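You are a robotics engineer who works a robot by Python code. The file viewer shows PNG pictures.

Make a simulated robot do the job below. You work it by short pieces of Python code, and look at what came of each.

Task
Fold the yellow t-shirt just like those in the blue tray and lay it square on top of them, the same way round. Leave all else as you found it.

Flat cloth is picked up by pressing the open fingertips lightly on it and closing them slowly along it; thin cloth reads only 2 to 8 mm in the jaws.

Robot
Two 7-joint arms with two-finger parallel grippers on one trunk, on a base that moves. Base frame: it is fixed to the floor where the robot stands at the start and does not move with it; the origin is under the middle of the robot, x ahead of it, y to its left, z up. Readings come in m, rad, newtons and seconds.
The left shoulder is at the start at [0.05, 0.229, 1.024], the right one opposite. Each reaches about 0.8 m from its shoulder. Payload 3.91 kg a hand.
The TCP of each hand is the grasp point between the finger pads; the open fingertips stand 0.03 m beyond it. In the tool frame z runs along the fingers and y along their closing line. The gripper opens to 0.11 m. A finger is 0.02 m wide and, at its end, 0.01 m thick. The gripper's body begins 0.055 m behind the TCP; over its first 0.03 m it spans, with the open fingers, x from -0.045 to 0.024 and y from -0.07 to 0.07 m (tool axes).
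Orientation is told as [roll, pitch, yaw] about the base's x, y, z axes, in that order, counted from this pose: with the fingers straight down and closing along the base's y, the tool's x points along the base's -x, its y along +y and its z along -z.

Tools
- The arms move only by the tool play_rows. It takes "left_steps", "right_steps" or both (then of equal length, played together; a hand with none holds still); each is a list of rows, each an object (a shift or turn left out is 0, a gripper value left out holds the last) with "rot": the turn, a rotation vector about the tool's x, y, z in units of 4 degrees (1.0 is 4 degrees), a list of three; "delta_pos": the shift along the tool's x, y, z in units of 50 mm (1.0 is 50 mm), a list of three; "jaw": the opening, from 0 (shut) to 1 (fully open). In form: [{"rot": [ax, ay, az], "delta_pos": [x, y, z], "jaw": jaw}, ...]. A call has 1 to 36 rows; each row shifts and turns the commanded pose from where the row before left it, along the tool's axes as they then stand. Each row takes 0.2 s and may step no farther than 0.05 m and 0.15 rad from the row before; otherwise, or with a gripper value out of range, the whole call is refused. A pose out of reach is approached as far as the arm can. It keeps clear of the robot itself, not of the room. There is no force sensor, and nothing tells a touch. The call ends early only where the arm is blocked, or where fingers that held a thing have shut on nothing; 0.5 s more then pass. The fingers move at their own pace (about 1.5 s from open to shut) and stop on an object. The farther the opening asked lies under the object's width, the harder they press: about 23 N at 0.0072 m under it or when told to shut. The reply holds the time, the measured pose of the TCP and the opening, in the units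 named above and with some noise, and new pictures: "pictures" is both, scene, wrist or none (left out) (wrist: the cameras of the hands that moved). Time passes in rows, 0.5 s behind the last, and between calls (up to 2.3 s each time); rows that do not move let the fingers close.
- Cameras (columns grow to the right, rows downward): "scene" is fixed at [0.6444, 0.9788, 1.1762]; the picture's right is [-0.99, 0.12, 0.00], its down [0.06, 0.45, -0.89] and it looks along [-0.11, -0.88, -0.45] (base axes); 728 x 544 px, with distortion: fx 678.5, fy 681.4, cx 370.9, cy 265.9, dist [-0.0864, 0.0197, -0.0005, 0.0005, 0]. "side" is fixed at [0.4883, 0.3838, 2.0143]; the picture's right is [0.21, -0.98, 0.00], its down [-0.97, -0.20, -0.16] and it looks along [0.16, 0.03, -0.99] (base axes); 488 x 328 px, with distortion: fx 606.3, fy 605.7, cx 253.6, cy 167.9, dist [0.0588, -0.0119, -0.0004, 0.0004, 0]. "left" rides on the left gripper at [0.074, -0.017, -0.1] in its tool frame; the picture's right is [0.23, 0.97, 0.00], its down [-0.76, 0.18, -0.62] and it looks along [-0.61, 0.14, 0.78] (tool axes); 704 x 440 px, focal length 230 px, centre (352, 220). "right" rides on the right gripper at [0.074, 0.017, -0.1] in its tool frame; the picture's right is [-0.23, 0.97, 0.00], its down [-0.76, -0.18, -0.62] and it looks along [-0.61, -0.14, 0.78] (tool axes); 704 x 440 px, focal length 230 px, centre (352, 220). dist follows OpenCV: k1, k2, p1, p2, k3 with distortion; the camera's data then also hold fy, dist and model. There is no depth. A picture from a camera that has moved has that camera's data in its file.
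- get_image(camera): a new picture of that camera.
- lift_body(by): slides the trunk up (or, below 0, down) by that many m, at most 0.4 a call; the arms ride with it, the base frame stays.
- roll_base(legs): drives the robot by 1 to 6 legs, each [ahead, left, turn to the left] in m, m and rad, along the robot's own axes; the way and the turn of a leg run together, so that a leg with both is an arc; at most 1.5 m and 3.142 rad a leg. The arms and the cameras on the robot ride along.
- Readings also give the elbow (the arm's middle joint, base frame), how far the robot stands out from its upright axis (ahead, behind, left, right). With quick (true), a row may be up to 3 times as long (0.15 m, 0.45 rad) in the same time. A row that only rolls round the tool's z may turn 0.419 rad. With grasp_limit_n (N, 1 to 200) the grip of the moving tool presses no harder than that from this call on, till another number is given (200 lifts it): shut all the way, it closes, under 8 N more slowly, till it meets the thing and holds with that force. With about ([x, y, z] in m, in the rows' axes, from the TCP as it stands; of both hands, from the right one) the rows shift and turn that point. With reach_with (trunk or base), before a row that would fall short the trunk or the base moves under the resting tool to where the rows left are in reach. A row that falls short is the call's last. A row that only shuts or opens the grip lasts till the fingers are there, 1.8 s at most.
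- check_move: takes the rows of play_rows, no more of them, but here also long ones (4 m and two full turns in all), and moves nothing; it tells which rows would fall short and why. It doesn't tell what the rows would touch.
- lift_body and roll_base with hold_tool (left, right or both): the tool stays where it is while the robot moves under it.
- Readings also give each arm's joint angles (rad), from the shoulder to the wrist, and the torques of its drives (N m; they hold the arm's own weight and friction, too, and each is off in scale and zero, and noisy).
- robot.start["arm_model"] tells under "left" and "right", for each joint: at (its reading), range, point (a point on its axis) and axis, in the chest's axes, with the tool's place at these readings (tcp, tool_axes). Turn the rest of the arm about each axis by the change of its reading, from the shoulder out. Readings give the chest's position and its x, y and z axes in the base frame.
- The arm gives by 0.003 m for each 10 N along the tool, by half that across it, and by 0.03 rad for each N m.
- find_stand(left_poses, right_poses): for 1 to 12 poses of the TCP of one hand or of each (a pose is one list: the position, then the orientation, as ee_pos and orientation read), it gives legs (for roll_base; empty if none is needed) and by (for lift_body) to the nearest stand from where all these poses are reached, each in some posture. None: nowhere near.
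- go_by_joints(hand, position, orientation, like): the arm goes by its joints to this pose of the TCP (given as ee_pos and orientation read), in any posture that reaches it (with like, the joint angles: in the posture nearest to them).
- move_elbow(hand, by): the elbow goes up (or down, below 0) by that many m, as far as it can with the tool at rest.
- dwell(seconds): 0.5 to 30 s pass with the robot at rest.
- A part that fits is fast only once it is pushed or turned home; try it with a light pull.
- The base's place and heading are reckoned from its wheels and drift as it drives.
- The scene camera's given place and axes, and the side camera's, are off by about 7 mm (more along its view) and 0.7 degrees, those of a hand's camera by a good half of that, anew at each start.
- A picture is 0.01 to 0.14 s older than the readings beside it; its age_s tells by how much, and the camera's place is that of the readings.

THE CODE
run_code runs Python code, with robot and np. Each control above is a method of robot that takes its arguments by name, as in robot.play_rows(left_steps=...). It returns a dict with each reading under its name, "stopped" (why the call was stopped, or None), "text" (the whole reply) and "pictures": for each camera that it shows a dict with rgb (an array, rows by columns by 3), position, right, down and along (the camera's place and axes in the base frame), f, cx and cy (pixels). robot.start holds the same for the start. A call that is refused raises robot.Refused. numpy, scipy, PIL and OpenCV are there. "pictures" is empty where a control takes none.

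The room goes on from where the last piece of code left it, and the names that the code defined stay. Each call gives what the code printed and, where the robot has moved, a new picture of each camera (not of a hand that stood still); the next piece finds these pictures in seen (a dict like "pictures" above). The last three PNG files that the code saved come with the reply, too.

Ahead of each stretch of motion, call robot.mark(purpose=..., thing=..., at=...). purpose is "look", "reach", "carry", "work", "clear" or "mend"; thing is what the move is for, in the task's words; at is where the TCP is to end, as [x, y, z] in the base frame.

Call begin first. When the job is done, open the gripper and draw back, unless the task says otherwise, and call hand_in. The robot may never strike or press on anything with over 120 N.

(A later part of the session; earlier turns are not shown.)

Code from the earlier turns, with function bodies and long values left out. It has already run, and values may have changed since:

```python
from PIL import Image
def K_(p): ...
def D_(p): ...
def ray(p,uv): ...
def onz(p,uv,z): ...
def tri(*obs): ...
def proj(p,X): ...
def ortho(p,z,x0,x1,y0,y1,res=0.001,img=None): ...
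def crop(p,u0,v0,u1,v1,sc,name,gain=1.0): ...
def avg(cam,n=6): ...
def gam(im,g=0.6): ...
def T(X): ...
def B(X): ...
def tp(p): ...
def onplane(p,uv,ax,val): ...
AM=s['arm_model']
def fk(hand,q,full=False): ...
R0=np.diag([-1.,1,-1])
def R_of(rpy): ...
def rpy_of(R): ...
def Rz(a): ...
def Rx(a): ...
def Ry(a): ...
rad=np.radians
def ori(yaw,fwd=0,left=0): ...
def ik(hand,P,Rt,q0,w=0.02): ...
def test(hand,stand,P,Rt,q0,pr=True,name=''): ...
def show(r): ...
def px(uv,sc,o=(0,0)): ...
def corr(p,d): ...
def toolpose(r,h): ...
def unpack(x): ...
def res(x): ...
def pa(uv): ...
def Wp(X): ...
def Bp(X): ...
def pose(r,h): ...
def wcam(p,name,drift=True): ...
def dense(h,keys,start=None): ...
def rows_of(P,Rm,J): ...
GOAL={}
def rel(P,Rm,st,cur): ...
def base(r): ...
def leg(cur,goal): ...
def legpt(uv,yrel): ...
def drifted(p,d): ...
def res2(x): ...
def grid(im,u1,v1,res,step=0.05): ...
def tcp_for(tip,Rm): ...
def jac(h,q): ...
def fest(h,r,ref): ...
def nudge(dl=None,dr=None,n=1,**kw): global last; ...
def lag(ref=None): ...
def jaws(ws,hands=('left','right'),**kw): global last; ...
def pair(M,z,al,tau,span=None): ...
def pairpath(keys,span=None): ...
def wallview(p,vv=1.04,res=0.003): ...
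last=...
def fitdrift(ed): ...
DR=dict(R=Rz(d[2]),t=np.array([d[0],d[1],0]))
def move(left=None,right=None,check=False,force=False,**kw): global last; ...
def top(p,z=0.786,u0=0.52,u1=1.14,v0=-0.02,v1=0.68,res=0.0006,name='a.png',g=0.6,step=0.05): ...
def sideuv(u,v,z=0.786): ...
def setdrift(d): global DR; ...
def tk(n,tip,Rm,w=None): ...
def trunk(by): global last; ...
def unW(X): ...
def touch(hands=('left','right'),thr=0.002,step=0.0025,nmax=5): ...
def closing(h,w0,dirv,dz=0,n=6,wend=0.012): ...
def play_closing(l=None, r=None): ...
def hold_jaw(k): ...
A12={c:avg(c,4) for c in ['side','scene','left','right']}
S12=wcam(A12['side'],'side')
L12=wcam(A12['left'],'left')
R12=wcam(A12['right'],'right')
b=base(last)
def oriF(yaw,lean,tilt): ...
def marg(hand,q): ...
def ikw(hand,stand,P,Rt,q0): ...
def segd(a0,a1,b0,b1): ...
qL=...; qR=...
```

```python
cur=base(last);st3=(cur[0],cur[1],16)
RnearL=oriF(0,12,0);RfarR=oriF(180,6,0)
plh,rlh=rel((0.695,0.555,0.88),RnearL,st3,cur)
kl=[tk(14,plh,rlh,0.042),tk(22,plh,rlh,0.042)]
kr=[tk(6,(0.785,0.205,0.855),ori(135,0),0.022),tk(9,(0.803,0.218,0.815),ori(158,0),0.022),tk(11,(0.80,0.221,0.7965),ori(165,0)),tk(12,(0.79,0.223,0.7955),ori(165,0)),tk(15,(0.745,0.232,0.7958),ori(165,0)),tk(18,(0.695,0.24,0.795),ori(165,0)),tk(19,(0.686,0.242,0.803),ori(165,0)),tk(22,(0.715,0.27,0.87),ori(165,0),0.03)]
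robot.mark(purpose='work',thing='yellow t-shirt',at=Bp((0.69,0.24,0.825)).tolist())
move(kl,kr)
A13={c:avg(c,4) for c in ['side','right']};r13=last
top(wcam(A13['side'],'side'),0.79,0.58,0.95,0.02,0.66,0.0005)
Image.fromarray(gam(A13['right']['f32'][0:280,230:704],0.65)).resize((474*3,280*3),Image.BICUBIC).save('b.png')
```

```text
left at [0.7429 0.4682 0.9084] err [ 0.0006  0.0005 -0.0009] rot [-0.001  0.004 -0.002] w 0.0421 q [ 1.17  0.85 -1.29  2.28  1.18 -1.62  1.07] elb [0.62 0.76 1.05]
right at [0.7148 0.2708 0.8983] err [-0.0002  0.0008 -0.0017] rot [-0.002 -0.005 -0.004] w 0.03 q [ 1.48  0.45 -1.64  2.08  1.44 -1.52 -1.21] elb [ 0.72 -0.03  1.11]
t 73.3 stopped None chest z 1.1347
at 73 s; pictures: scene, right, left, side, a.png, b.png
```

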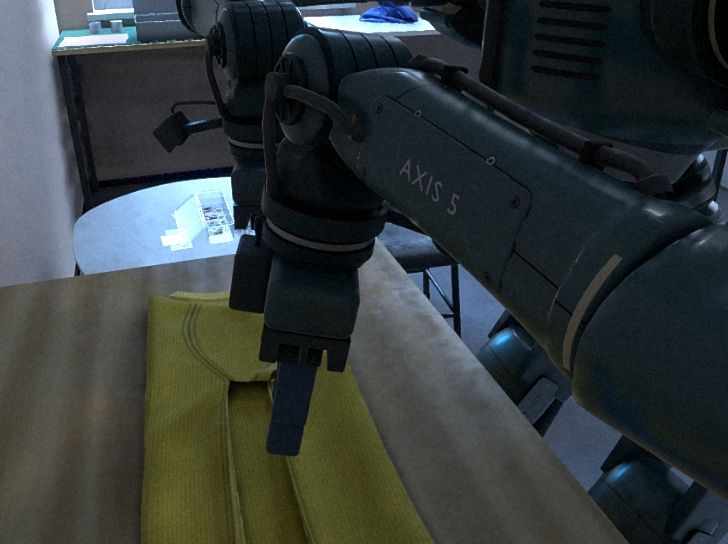

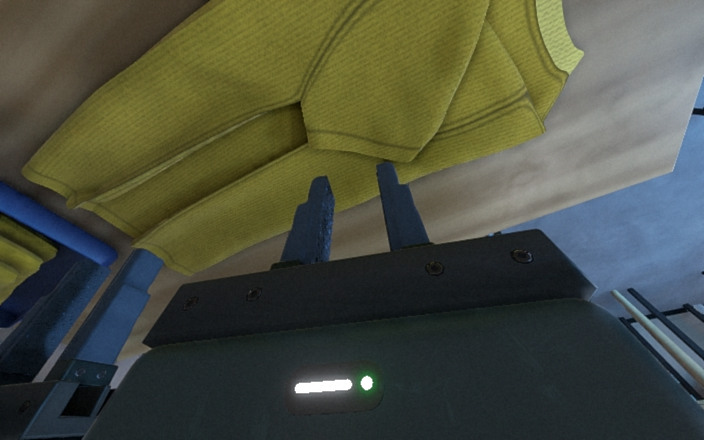

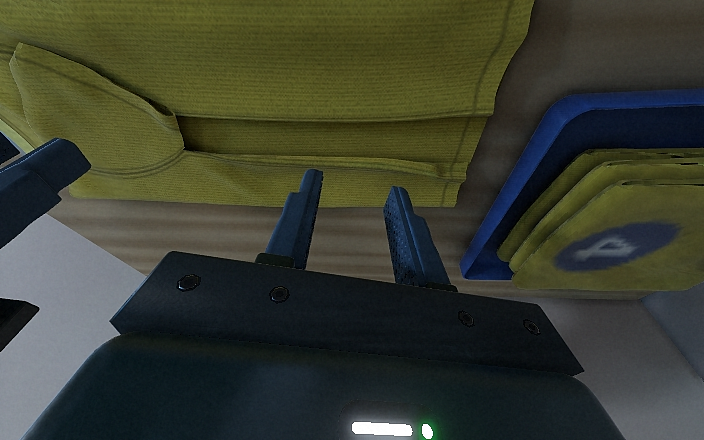

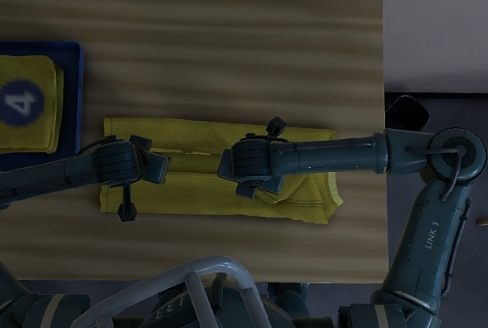

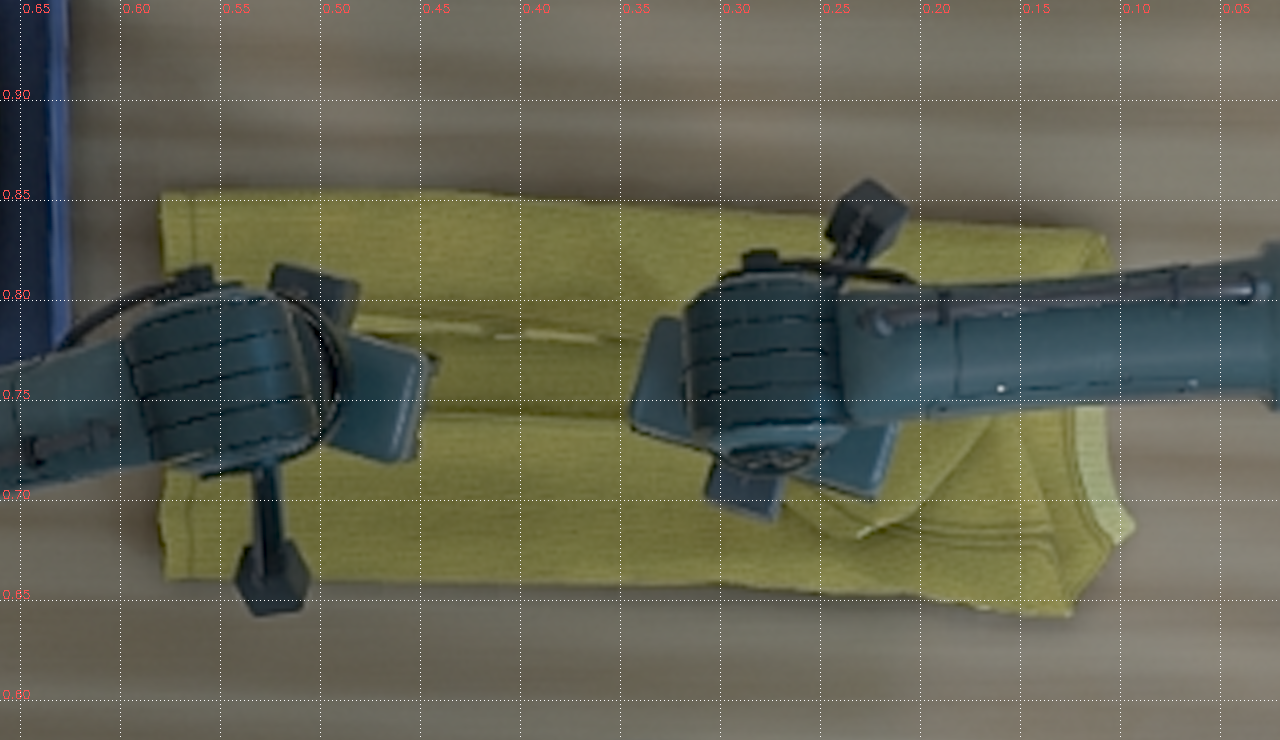

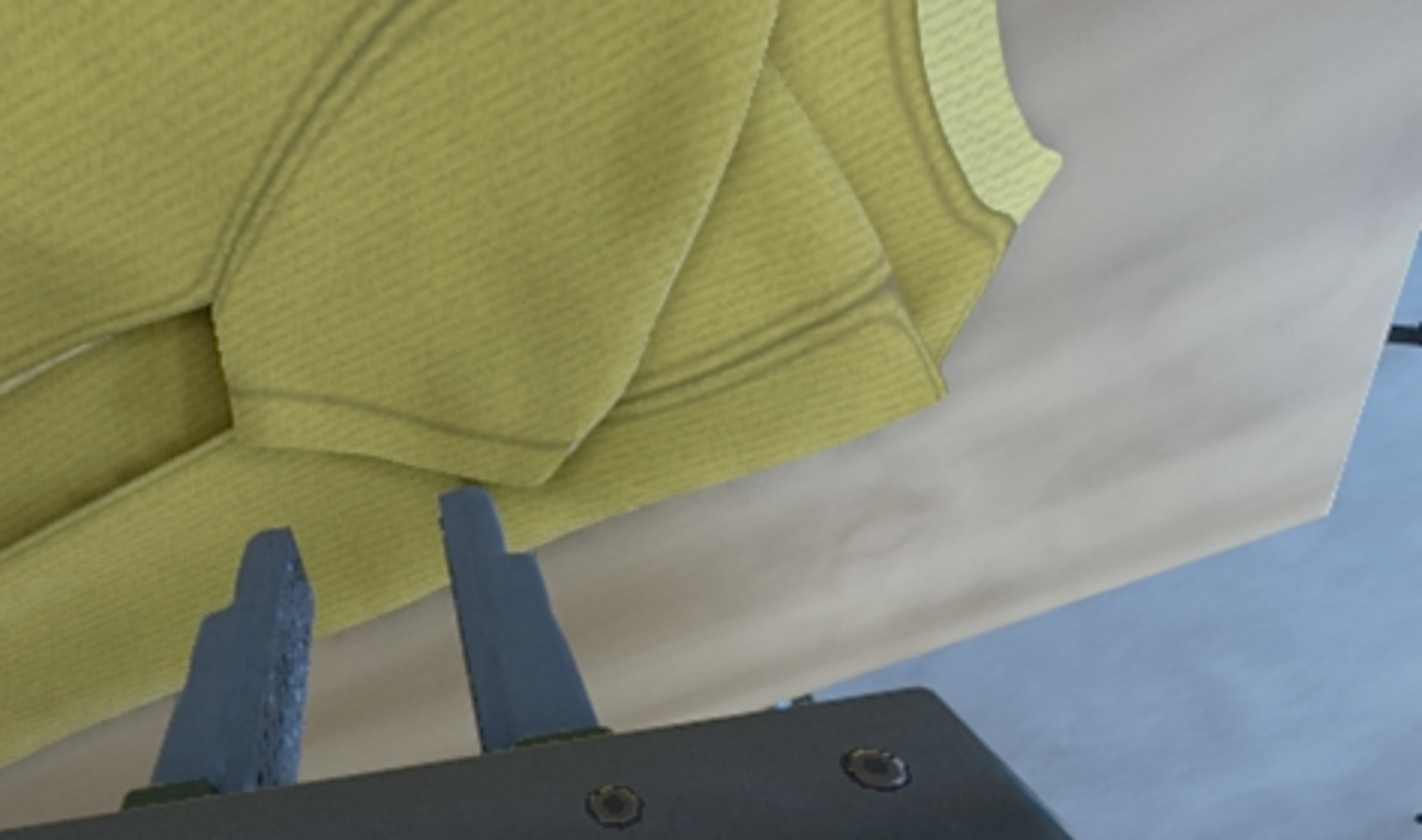

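```python
prh,rrh=rel((0.835,0.553,0.875),RfarR,st3,cur)
robot.mark(purpose='reach',thing='yellow t-shirt',at=Bp((0.83,0.553,0.82)).tolist())
p,_=GOAL['right']
move(None,[tk(4,(0.83,0.32,0.875),rrh,0.042),tk(8,prh,rrh,0.042)])
def drive(goal):
    global last
    last=robot.roll_base(legs=[leg(base(last),goal)]);print('base',base(last),last['stopped'])
    for h in GOAL: GOAL[h]=pose(last,h)
drive(st3);print(GOAL)
A14={c:avg(c,4) for c in ['side','left','right','scene']};r14=last
top(wcam(A14['side'],'side'),0.79,0.58,0.95,0.02,0.66,0.0005)
top(wcam(A14['left'],'left'),0.787,0.62,0.90,0.40,0.68,0.0004,'b.png',step=0.02)
top(wcam(A14['right'],'right'),0.787,0.62,0.90,0.40,0.68,0.0004,'c.png',step=0.02)
```

```text
right at [0.8807 0.4298 0.9029] err [ 0.0006  0.0007 -0.0019] rot [-0.002  0.002 -0.003] w 0.042 q [ 1.48 -0.19 -1.6   0.97  1.4  -1.5  -1.69] elb [0.73 0.17 1.11]
t 75.4 stopped None chest z 1.1401
base (np.float64(0.3775294195185528), np.float64(0.3087453362823555), np.float64(15.099055517832552)) None
{'left': (array([0.6935, 0.5522, 0.9082]), array([[-0.9787,  0.0169,  0.2045],
       [ 0.0161,  0.9999, -0.0054],
       [-0.2045, -0.002 , -0.9789]])), 'right': (array([0.8363, 0.5476, 0.9029]), array([[ 0.9944, -0.0161,  0.1048],
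       [-0.0158, -0.9999, -0.0037],
       [ 0.1048,  0.002 , -0.9945]]))}
at 77 s; pictures: scene, right, left, side, a.png, b.png, c.png
```

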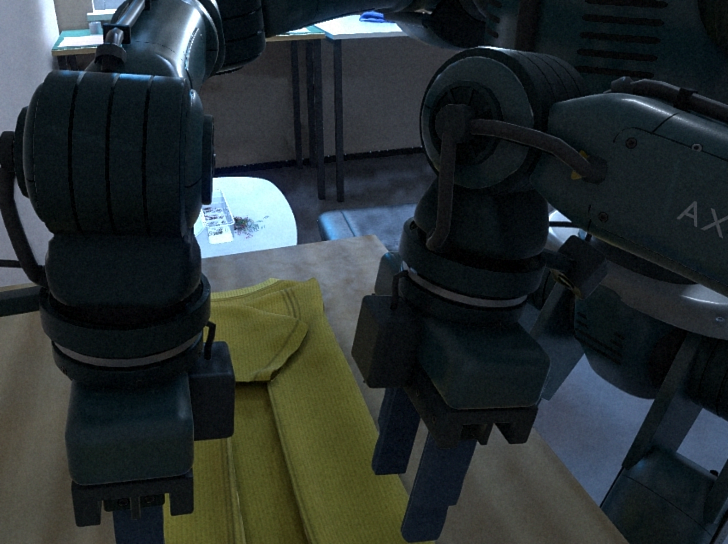

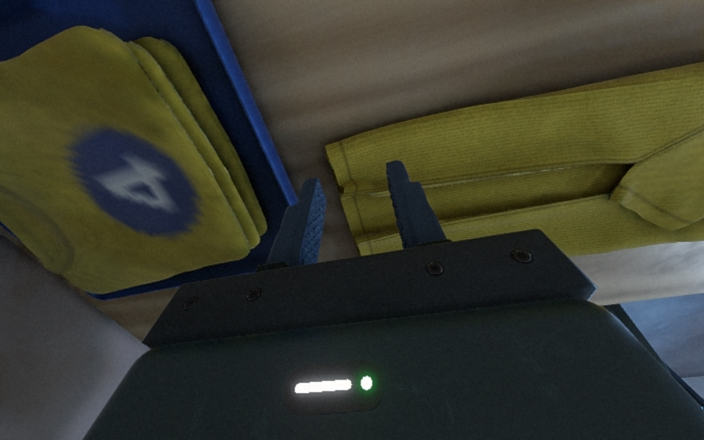

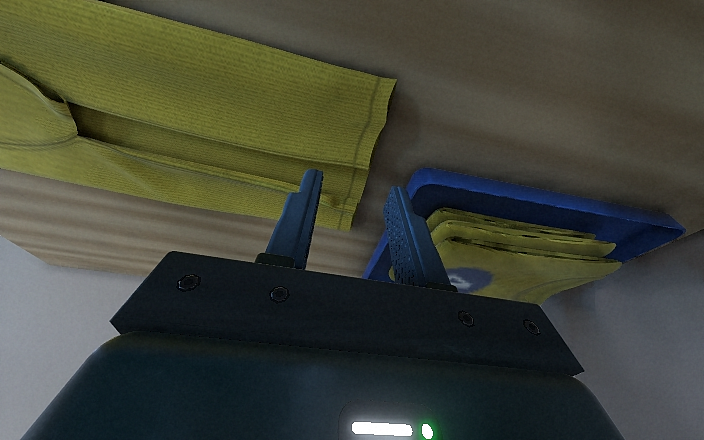

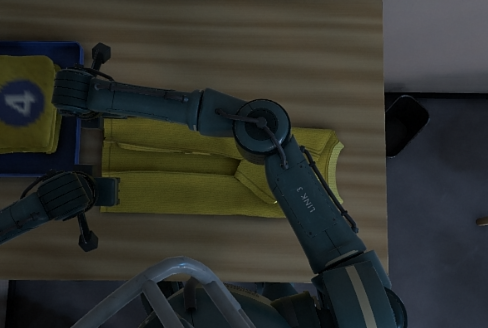

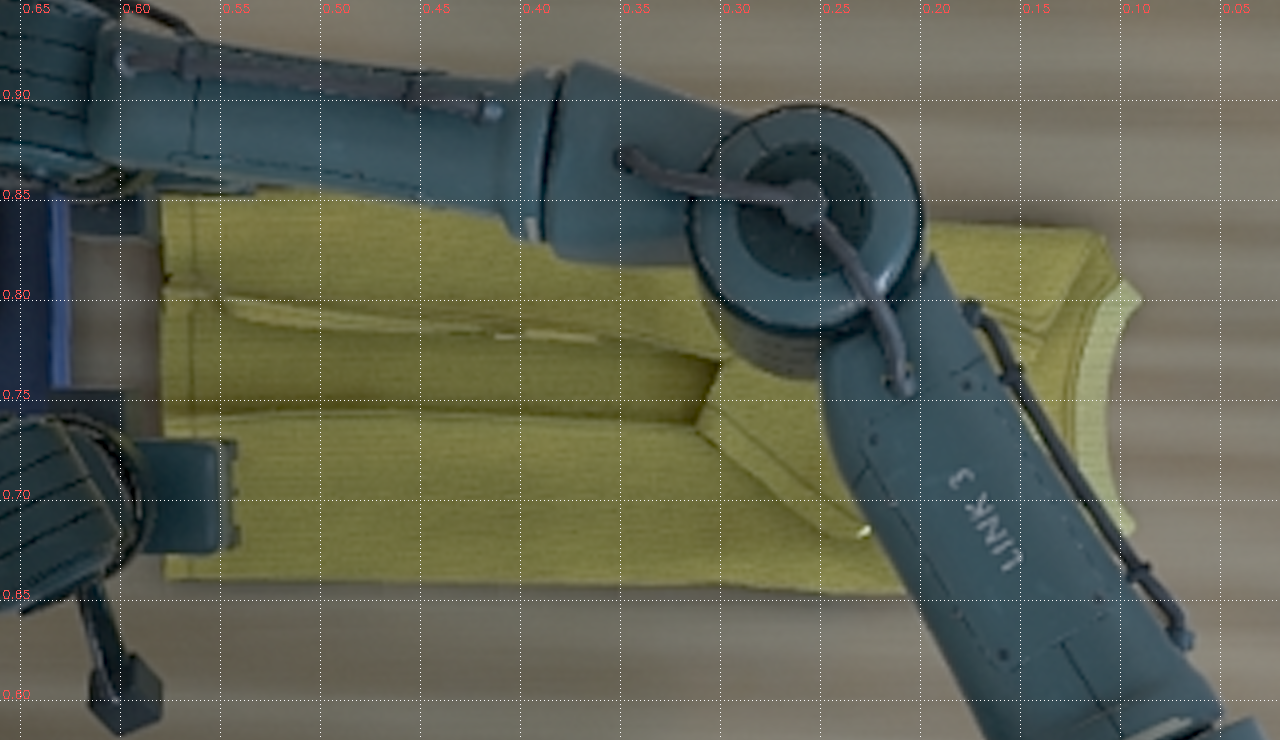

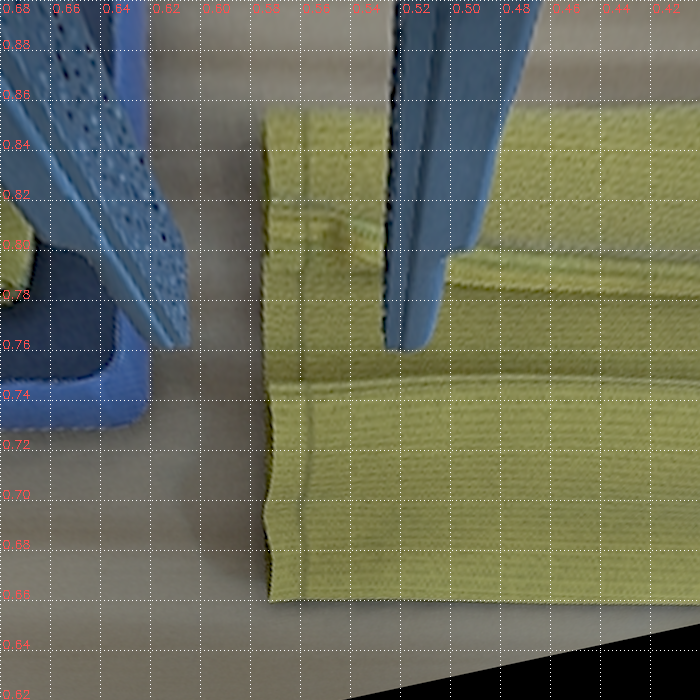

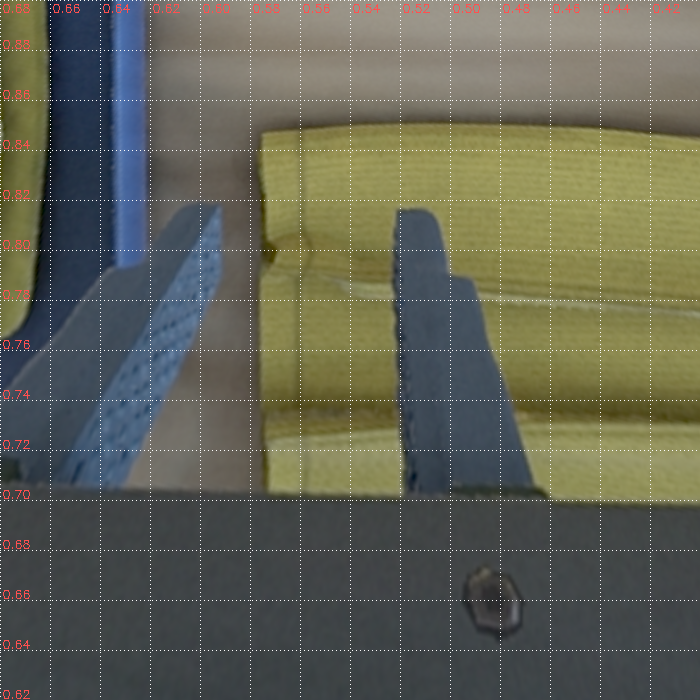

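```python
def shiftdrift(du,dv):
    th=np.arctan2(DR['R'][1,0],DR['R'][0,0]);setdrift([DR['t'][0]+du,DR['t'][1]+dv,th])
shiftdrift(0.002,0.0045)
W=0.042
gL=np.array([0.70,0.547,0.7915]);gR=np.array([0.832,0.547,0.7895])
move([tk(3,gL+[0,0,0.02],RnearL),tk(5,gL,RnearL)],[tk(3,gR+[0,0,0.02],RfarR),tk(5,gR,RfarR)])
touch(thr=0.0012)
A15={c:avg(c,2) for c in ['left','right']}
robot.mark(purpose='work',thing='yellow t-shirt',at=Bp((0.70,0.31,0.835)).tolist())
play_closing(closing('left',W,(0,-1,0),n=7,wend=0.014),closing('right',W,(0,-1,0),n=7,wend=0.014));lag()
A16={c:avg(c,3) for c in ['left','right']}
Image.fromarray(np.vstack([np.hstack([gam(A['left']['f32'][100:280,260:460],0.55),gam(A['right']['f32'][100:280,260:460],0.65)]) for A in(A15,A16)])).resize((400*3,360*3),Image.BICUBIC).save('a.png')
```

```text
left at [0.6938 0.5471 0.8211] err [0.     0.0001 0.0003] rot [-0.     0.003  0.003] w 0.0421 q [ 0.99  0.81 -1.42  2.18  0.91 -1.47  1.09] elb [0.5  0.8  1.02]
right at [0.829  0.5472 0.8193] err [ 0.0001  0.0002 -0.    ] rot [-0.    -0.    -0.003] w 0.042 q [ 1.33 -0.19 -1.68  0.95  1.3  -1.38 -1.69] elb [0.75 0.26 1.07]
t 78.2 stopped None chest z 1.1402
left [0.6936 0.547  0.8197] lag [-0.0002  0.      0.0014] rot [-0.     0.003  0.003] w 0.0421 F [-1.1  1.5  3.4] None
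right [0.8286 0.5474 0.8174] lag [-0.0003  0.0004  0.0006] rot [-0.    -0.    -0.003] w 0.042 F [-0.1 -0.9  0.9] None
left [0.6935 0.547  0.8195] lag [-0.0003 -0.      0.0012] rot [-0.     0.003  0.003] w 0.0421 F [-0.9  1.3  3.5] None
right [0.8287 0.5473 0.8161] lag [-0.0002  0.0003  0.0018] rot [-0.    -0.    -0.003] w 0.042 F [ 0.6 -0.8  3.6] None
left [0.6934 0.5467 0.8186] lag [-0.0003 -0.0003  0.0028] rot [-0.     0.002  0.003] w 0.0421 F [-1.   2.4  8.8] None
right [0.8286 0.5473 0.8161] lag [-0.0003  0.0003  0.0018] rot [-0.    -0.001 -0.003] w 0.042 F [ 0.5 -0.6  3.2] None
left at [0.6938 0.5304 0.8185] err [0.0001 0.0014 0.0027] rot [ 0.003 -0.007 -0.002] w 0.0073 q [ 0.98  0.76 -1.43  2.18  0.87 -1.49  1.12] elb [0.51 0.79 1.01]
right at [0.8279 0.5306 0.8165] err [-0.001   0.0016  0.0022] rot [ 0.005 -0.002  0.004] w 0.0076 q [ 1.32 -0.12 -1.68  1.05  1.29 -1.37 -1.66] elb [0.76 0.24 1.06]
t 81.6 stopped None chest z 1.1402
left [0.6938 0.5304 0.8185] lag [0.0001 0.0014 0.0027] rot [ 0.003 -0.007 -0.002] w 0.0073 F None None
right [0.8279 0.5306 0.8165] lag [-0.001   0.0016  0.0022] rot [ 0.005 -0.002  0.004] w 0.0076 F None None
at 82 s; pictures: scene, right, left, side, a.png
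```

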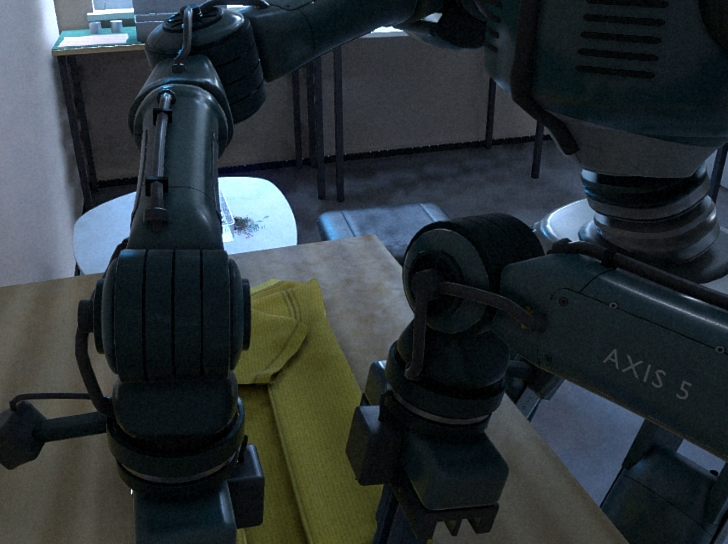

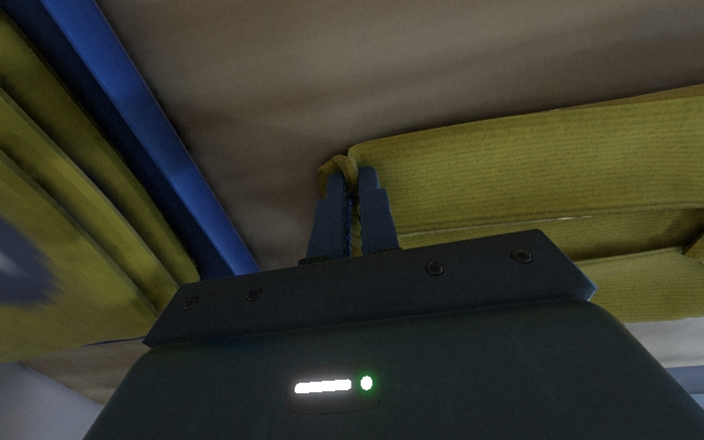

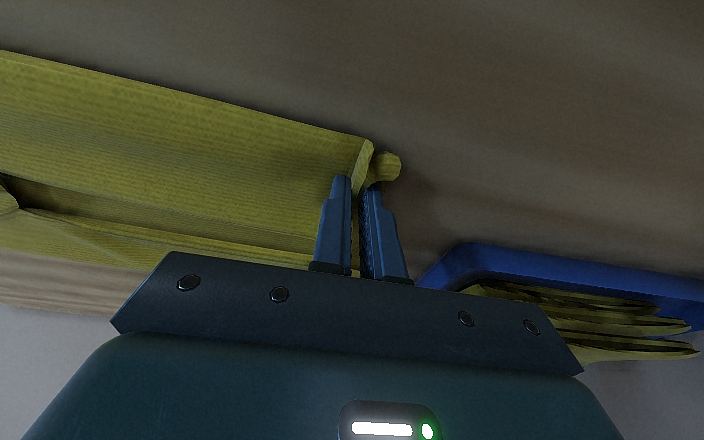

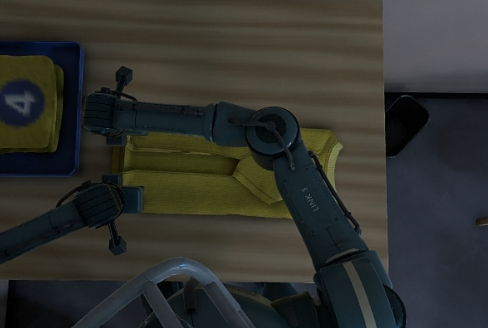

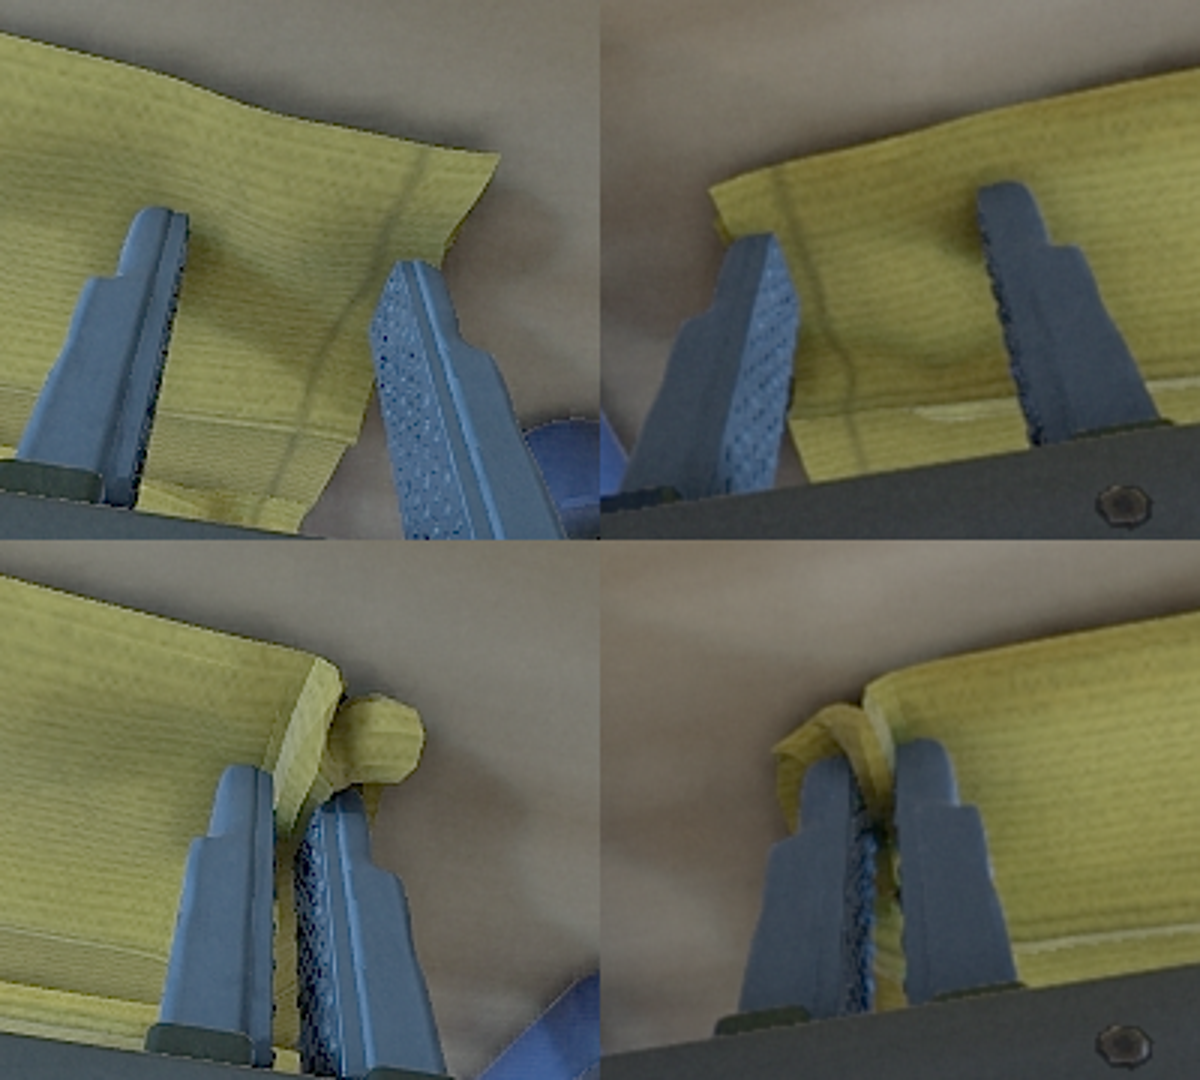

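```python
tL0=GOAL['left'][0]+0.03*GOAL['left'][1][:,2];tR0=GOAL['right'][0]+0.03*GOAL['right'][1][:,2];print(tL0,tR0)
def hemkeys(ks,du=0):
    kl=[tk(n,(tL0[0]+du,v,z),oriF(0,12,t)) for n,v,z,t in ks];kr=[tk(n,(tR0[0]+du+0.001,v,z-0.002),oriF(180,6,t)) for n,v,z,t in ks];return kl,kr
ks=[(2,0.53,0.805,0),(6,0.54,0.875,0),(11,0.553,0.975,2),(14,0.555,1.02,4)]
full=ks+[(19,0.50,1.0,10),(24,0.41,0.945,16),(29,0.335,0.86,22),(32,0.305,0.815,25)]
move(*hemkeys(full),check=True)
move(*hemkeys(ks))
A17={c:avg(c,3) for c in ['side','left','right','scene']}
top(wcam(A17['side'],'side'),0.785,0.58,0.95,0.02,0.66,0.0005)
```

```text
[0.7    0.529  0.7865] [0.832  0.529  0.7845]
CHECK: every row is in reach
left at [0.6934 0.5531 1.0492] err [-0.0003  0.0001 -0.0001] rot [-0.003  0.001  0.002] w 0.007 q [ 1.69  0.79 -1.32  2.23  1.63 -1.77  1.16] elb [0.53 0.81 1.17]
right at [0.8298 0.5528 1.0478] err [-0.     -0.0001  0.    ] rot [-0.002 -0.001  0.001] w 0.0073 q [ 1.7  -0.15 -1.4   1.04  1.51 -1.69 -1.68] elb [0.76 0.25 1.18]
t 85.1 stopped None chest z 1.1343
at 85 s; pictures: scene, right, left, side, a.png
```

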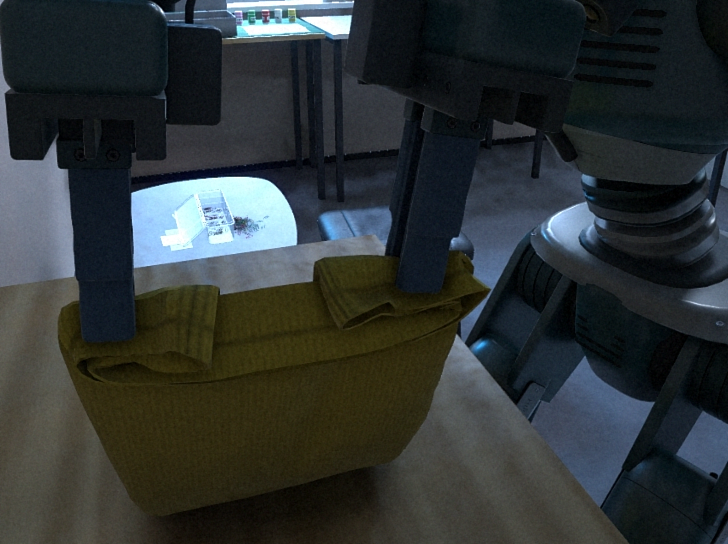

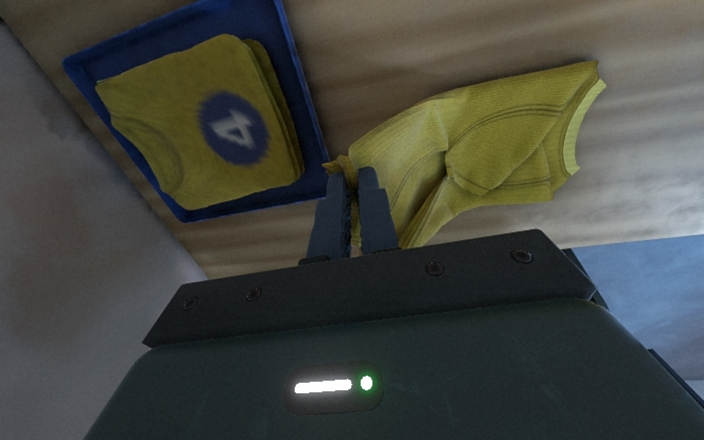

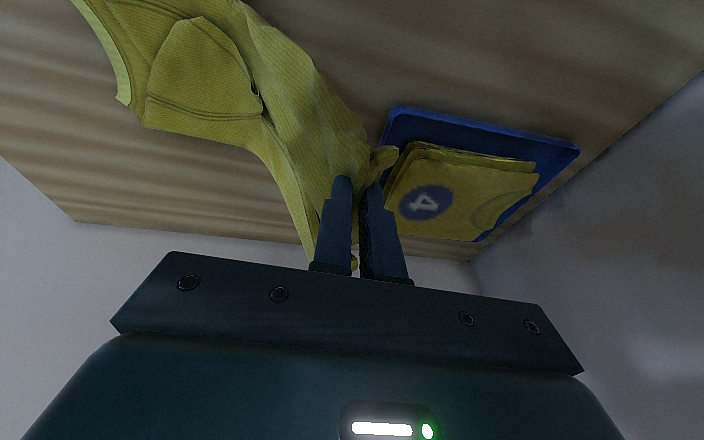

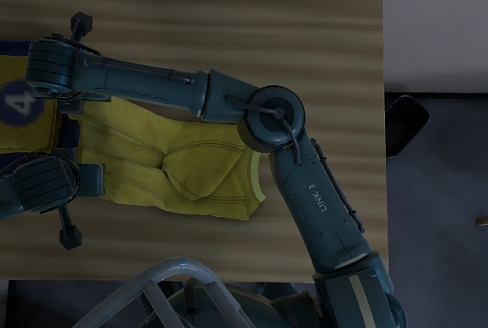

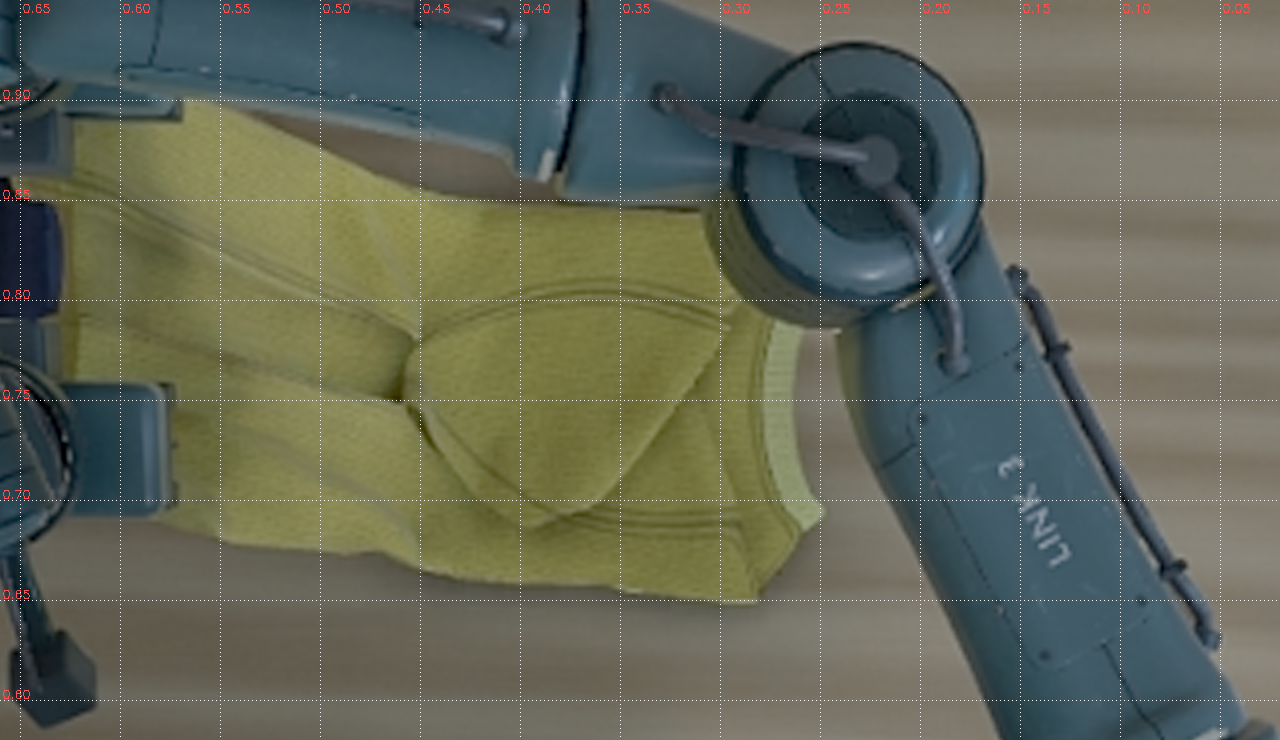

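```python
ks=[(3,0.53,0.997,7),(7,0.47,0.973,12),(10,0.41,0.942,17),(13,0.357,0.893,22),(16,0.323,0.843,26),(19,0.309,0.816,28)]
kl=[tk(n,(tL0[0]-0.009*n/19,v,z),oriF(0,12,t)) for n,v,z,t in ks];kr=[tk(n,(tR0[0]+0.001-0.009*n/19,v-0.003*n/19,z-0.002),oriF(180,6,t)) for n,v,z,t in ks]
move(kl,kr)
A18={c:avg(c,4) for c in ['side','left','right','scene']}
top(wcam(A18['side'],'side'),0.80,0.58,0.95,0.12,0.66,0.0005)
Image.fromarray(np.hstack([gam(A18['left']['f32'][0:280,150:560],0.55),gam(A18['right']['f32'][0:280,150:560],0.65)])).resize((820*2,280*2),Image.BICUBIC).save('b.png')
```

```text
left at [0.6854 0.2953 0.8426] err [0.0007 0.0001 0.0007] rot [-0.004  0.002  0.003] w 0.0069 q [ 1.53 -0.41 -1.96  1.58  1.4  -1.7   1.7 ] elb [0.67 0.49 1.12]
right at [0.8204 0.2915 0.8399] err [-0.0005 -0.0005 -0.0004] rot [ 0.003 -0.004 -0.   ] w 0.0072 q [ 1.09  0.97 -1.45  2.05  1.19 -0.95 -1.76] elb [ 0.72 -0.08  1.05]
t 89.5 stopped None chest z 1.1374
at 91 s; pictures: scene, right, left, side, a.png, b.png
```

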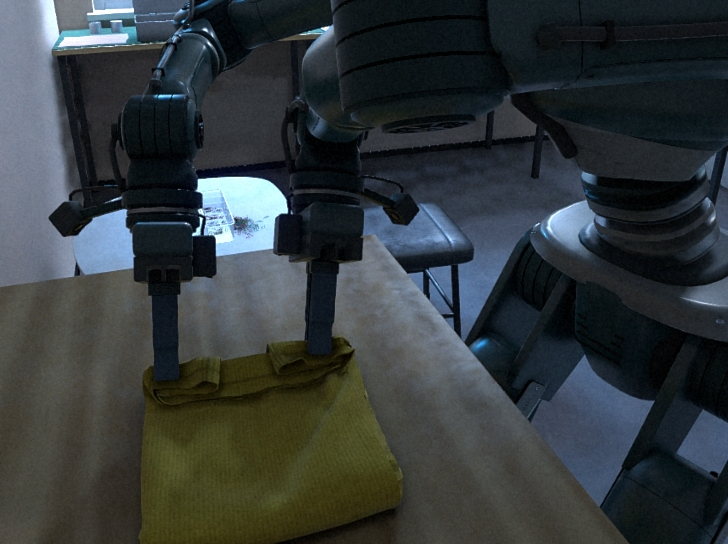

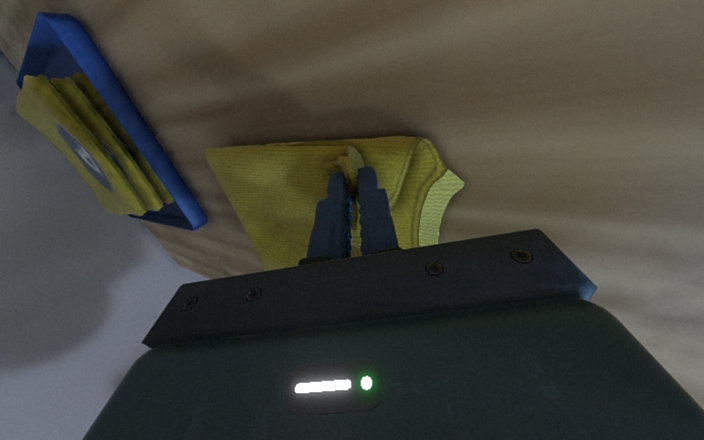

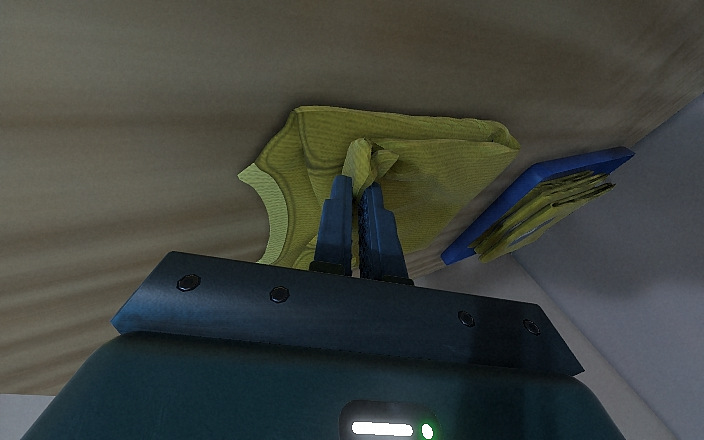

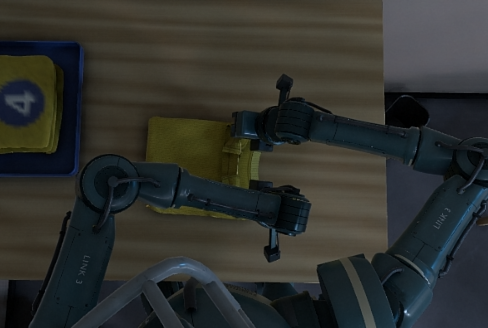

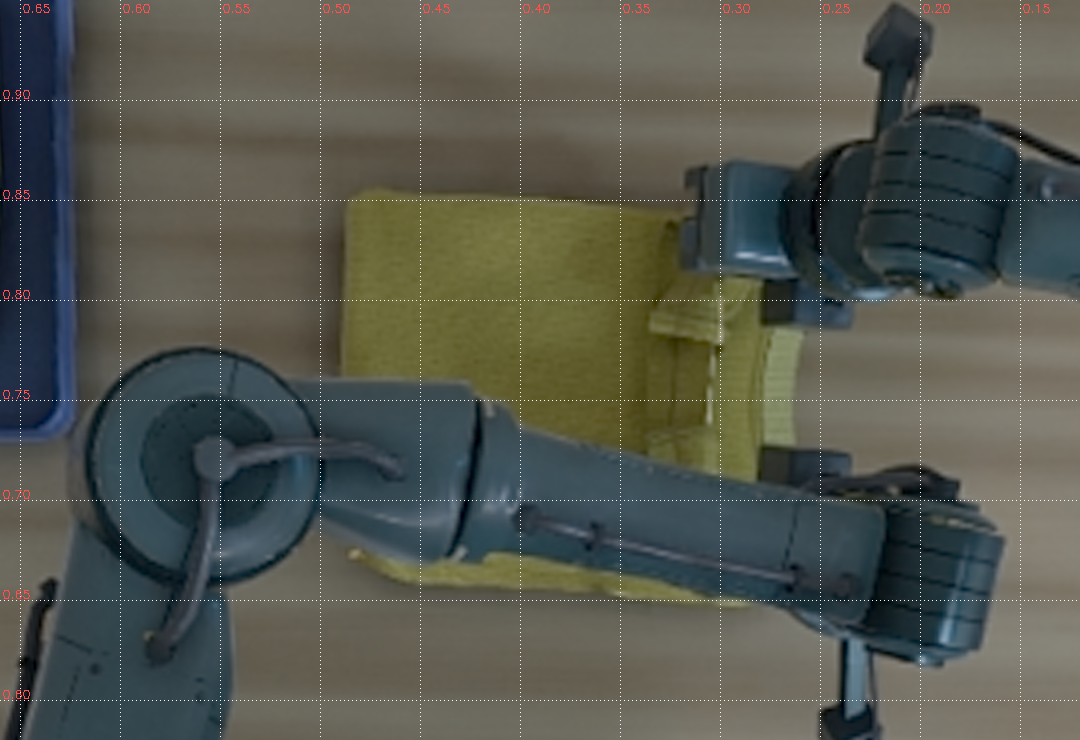

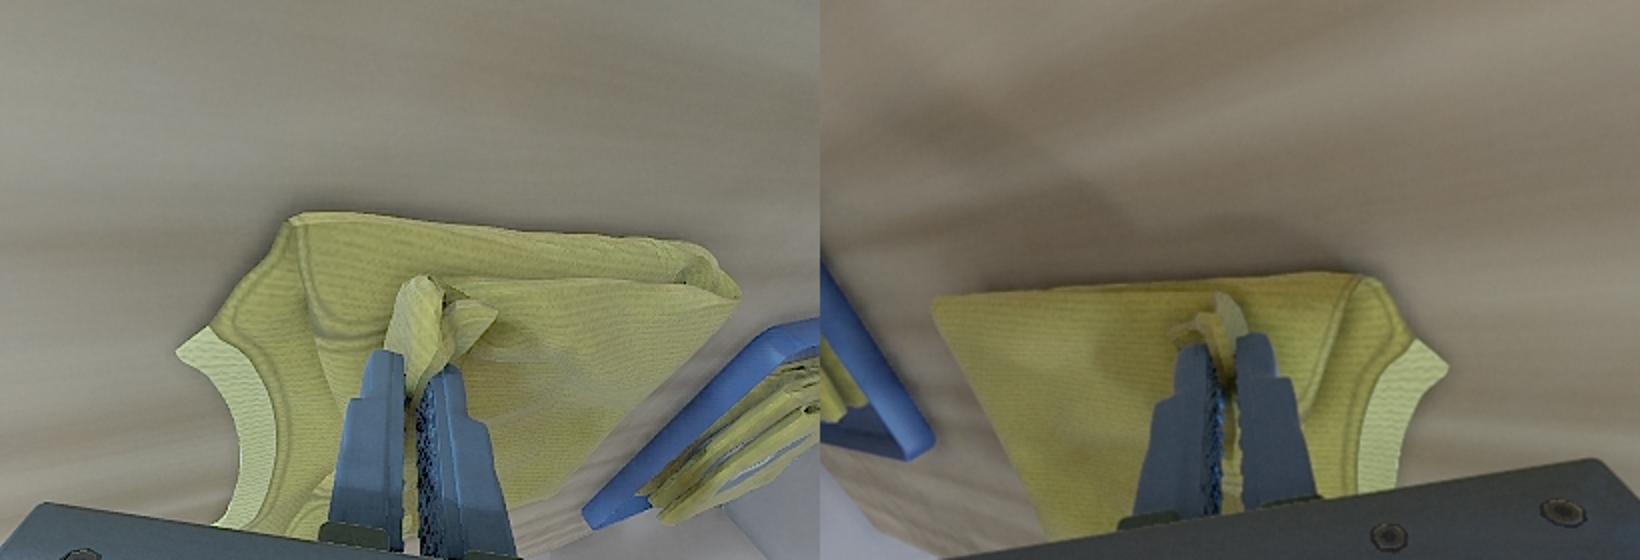

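```python
uL=tL0[0]-0.009;uR=tR0[0]-0.008
def hk(ks):
    kl=[tk(n,(uL,v,z),oriF(0,12,t),w) for n,v,z,t,w in ks];kr=[tk(n,(uR,v-0.003,z-0.004),oriF(180,6,t),w) for n,v,z,t,w in ks]
    DL=dense('left',kl,GOAL['left']);DRr=dense('right',kr,GOAL['right']);return DL,DRr
DL,DRr=hk([(2,0.308,0.817,23,0.02),(5,0.301,0.812,10,0.02),(9,0.277,0.8085,0,0.02)])
for D in(DL,DRr): D[2][1]=0.016/0.11
move(DL,DRr)
A19={c:avg(c,3) for c in ['side','left','right','scene']}
top(wcam(A19['side'],'side'),0.80,0.58,0.95,0.12,0.66,0.0005)
Image.fromarray(np.hstack([gam(A19['left']['f32'][0:280,150:620],0.55),gam(A19['right']['f32'][0:280,100:510],0.65)])).resize((880*2,280*2),Image.BICUBIC).save('b.png')
```

```text
left at [0.6848 0.2772 0.8389] err [0.     0.0002 0.0011] rot [-0.002 -0.004  0.003] w 0.0199 q [ 1.47 -0.14 -1.87  1.83  1.18 -1.36  1.79] elb [0.67 0.57 1.1 ]
right at [0.8203 0.2739 0.8349] err [-0.0005 -0.0001  0.0006] rot [-0.002  0.002  0.001] w 0.0203 q [ 1.24  0.74 -1.56  1.96  1.16 -1.46 -1.63] elb [ 0.76 -0.02  1.06]
t 95.7 stopped None chest z 1.1374
at 97 s; pictures: scene, right, left, side, a.png, b.png
```

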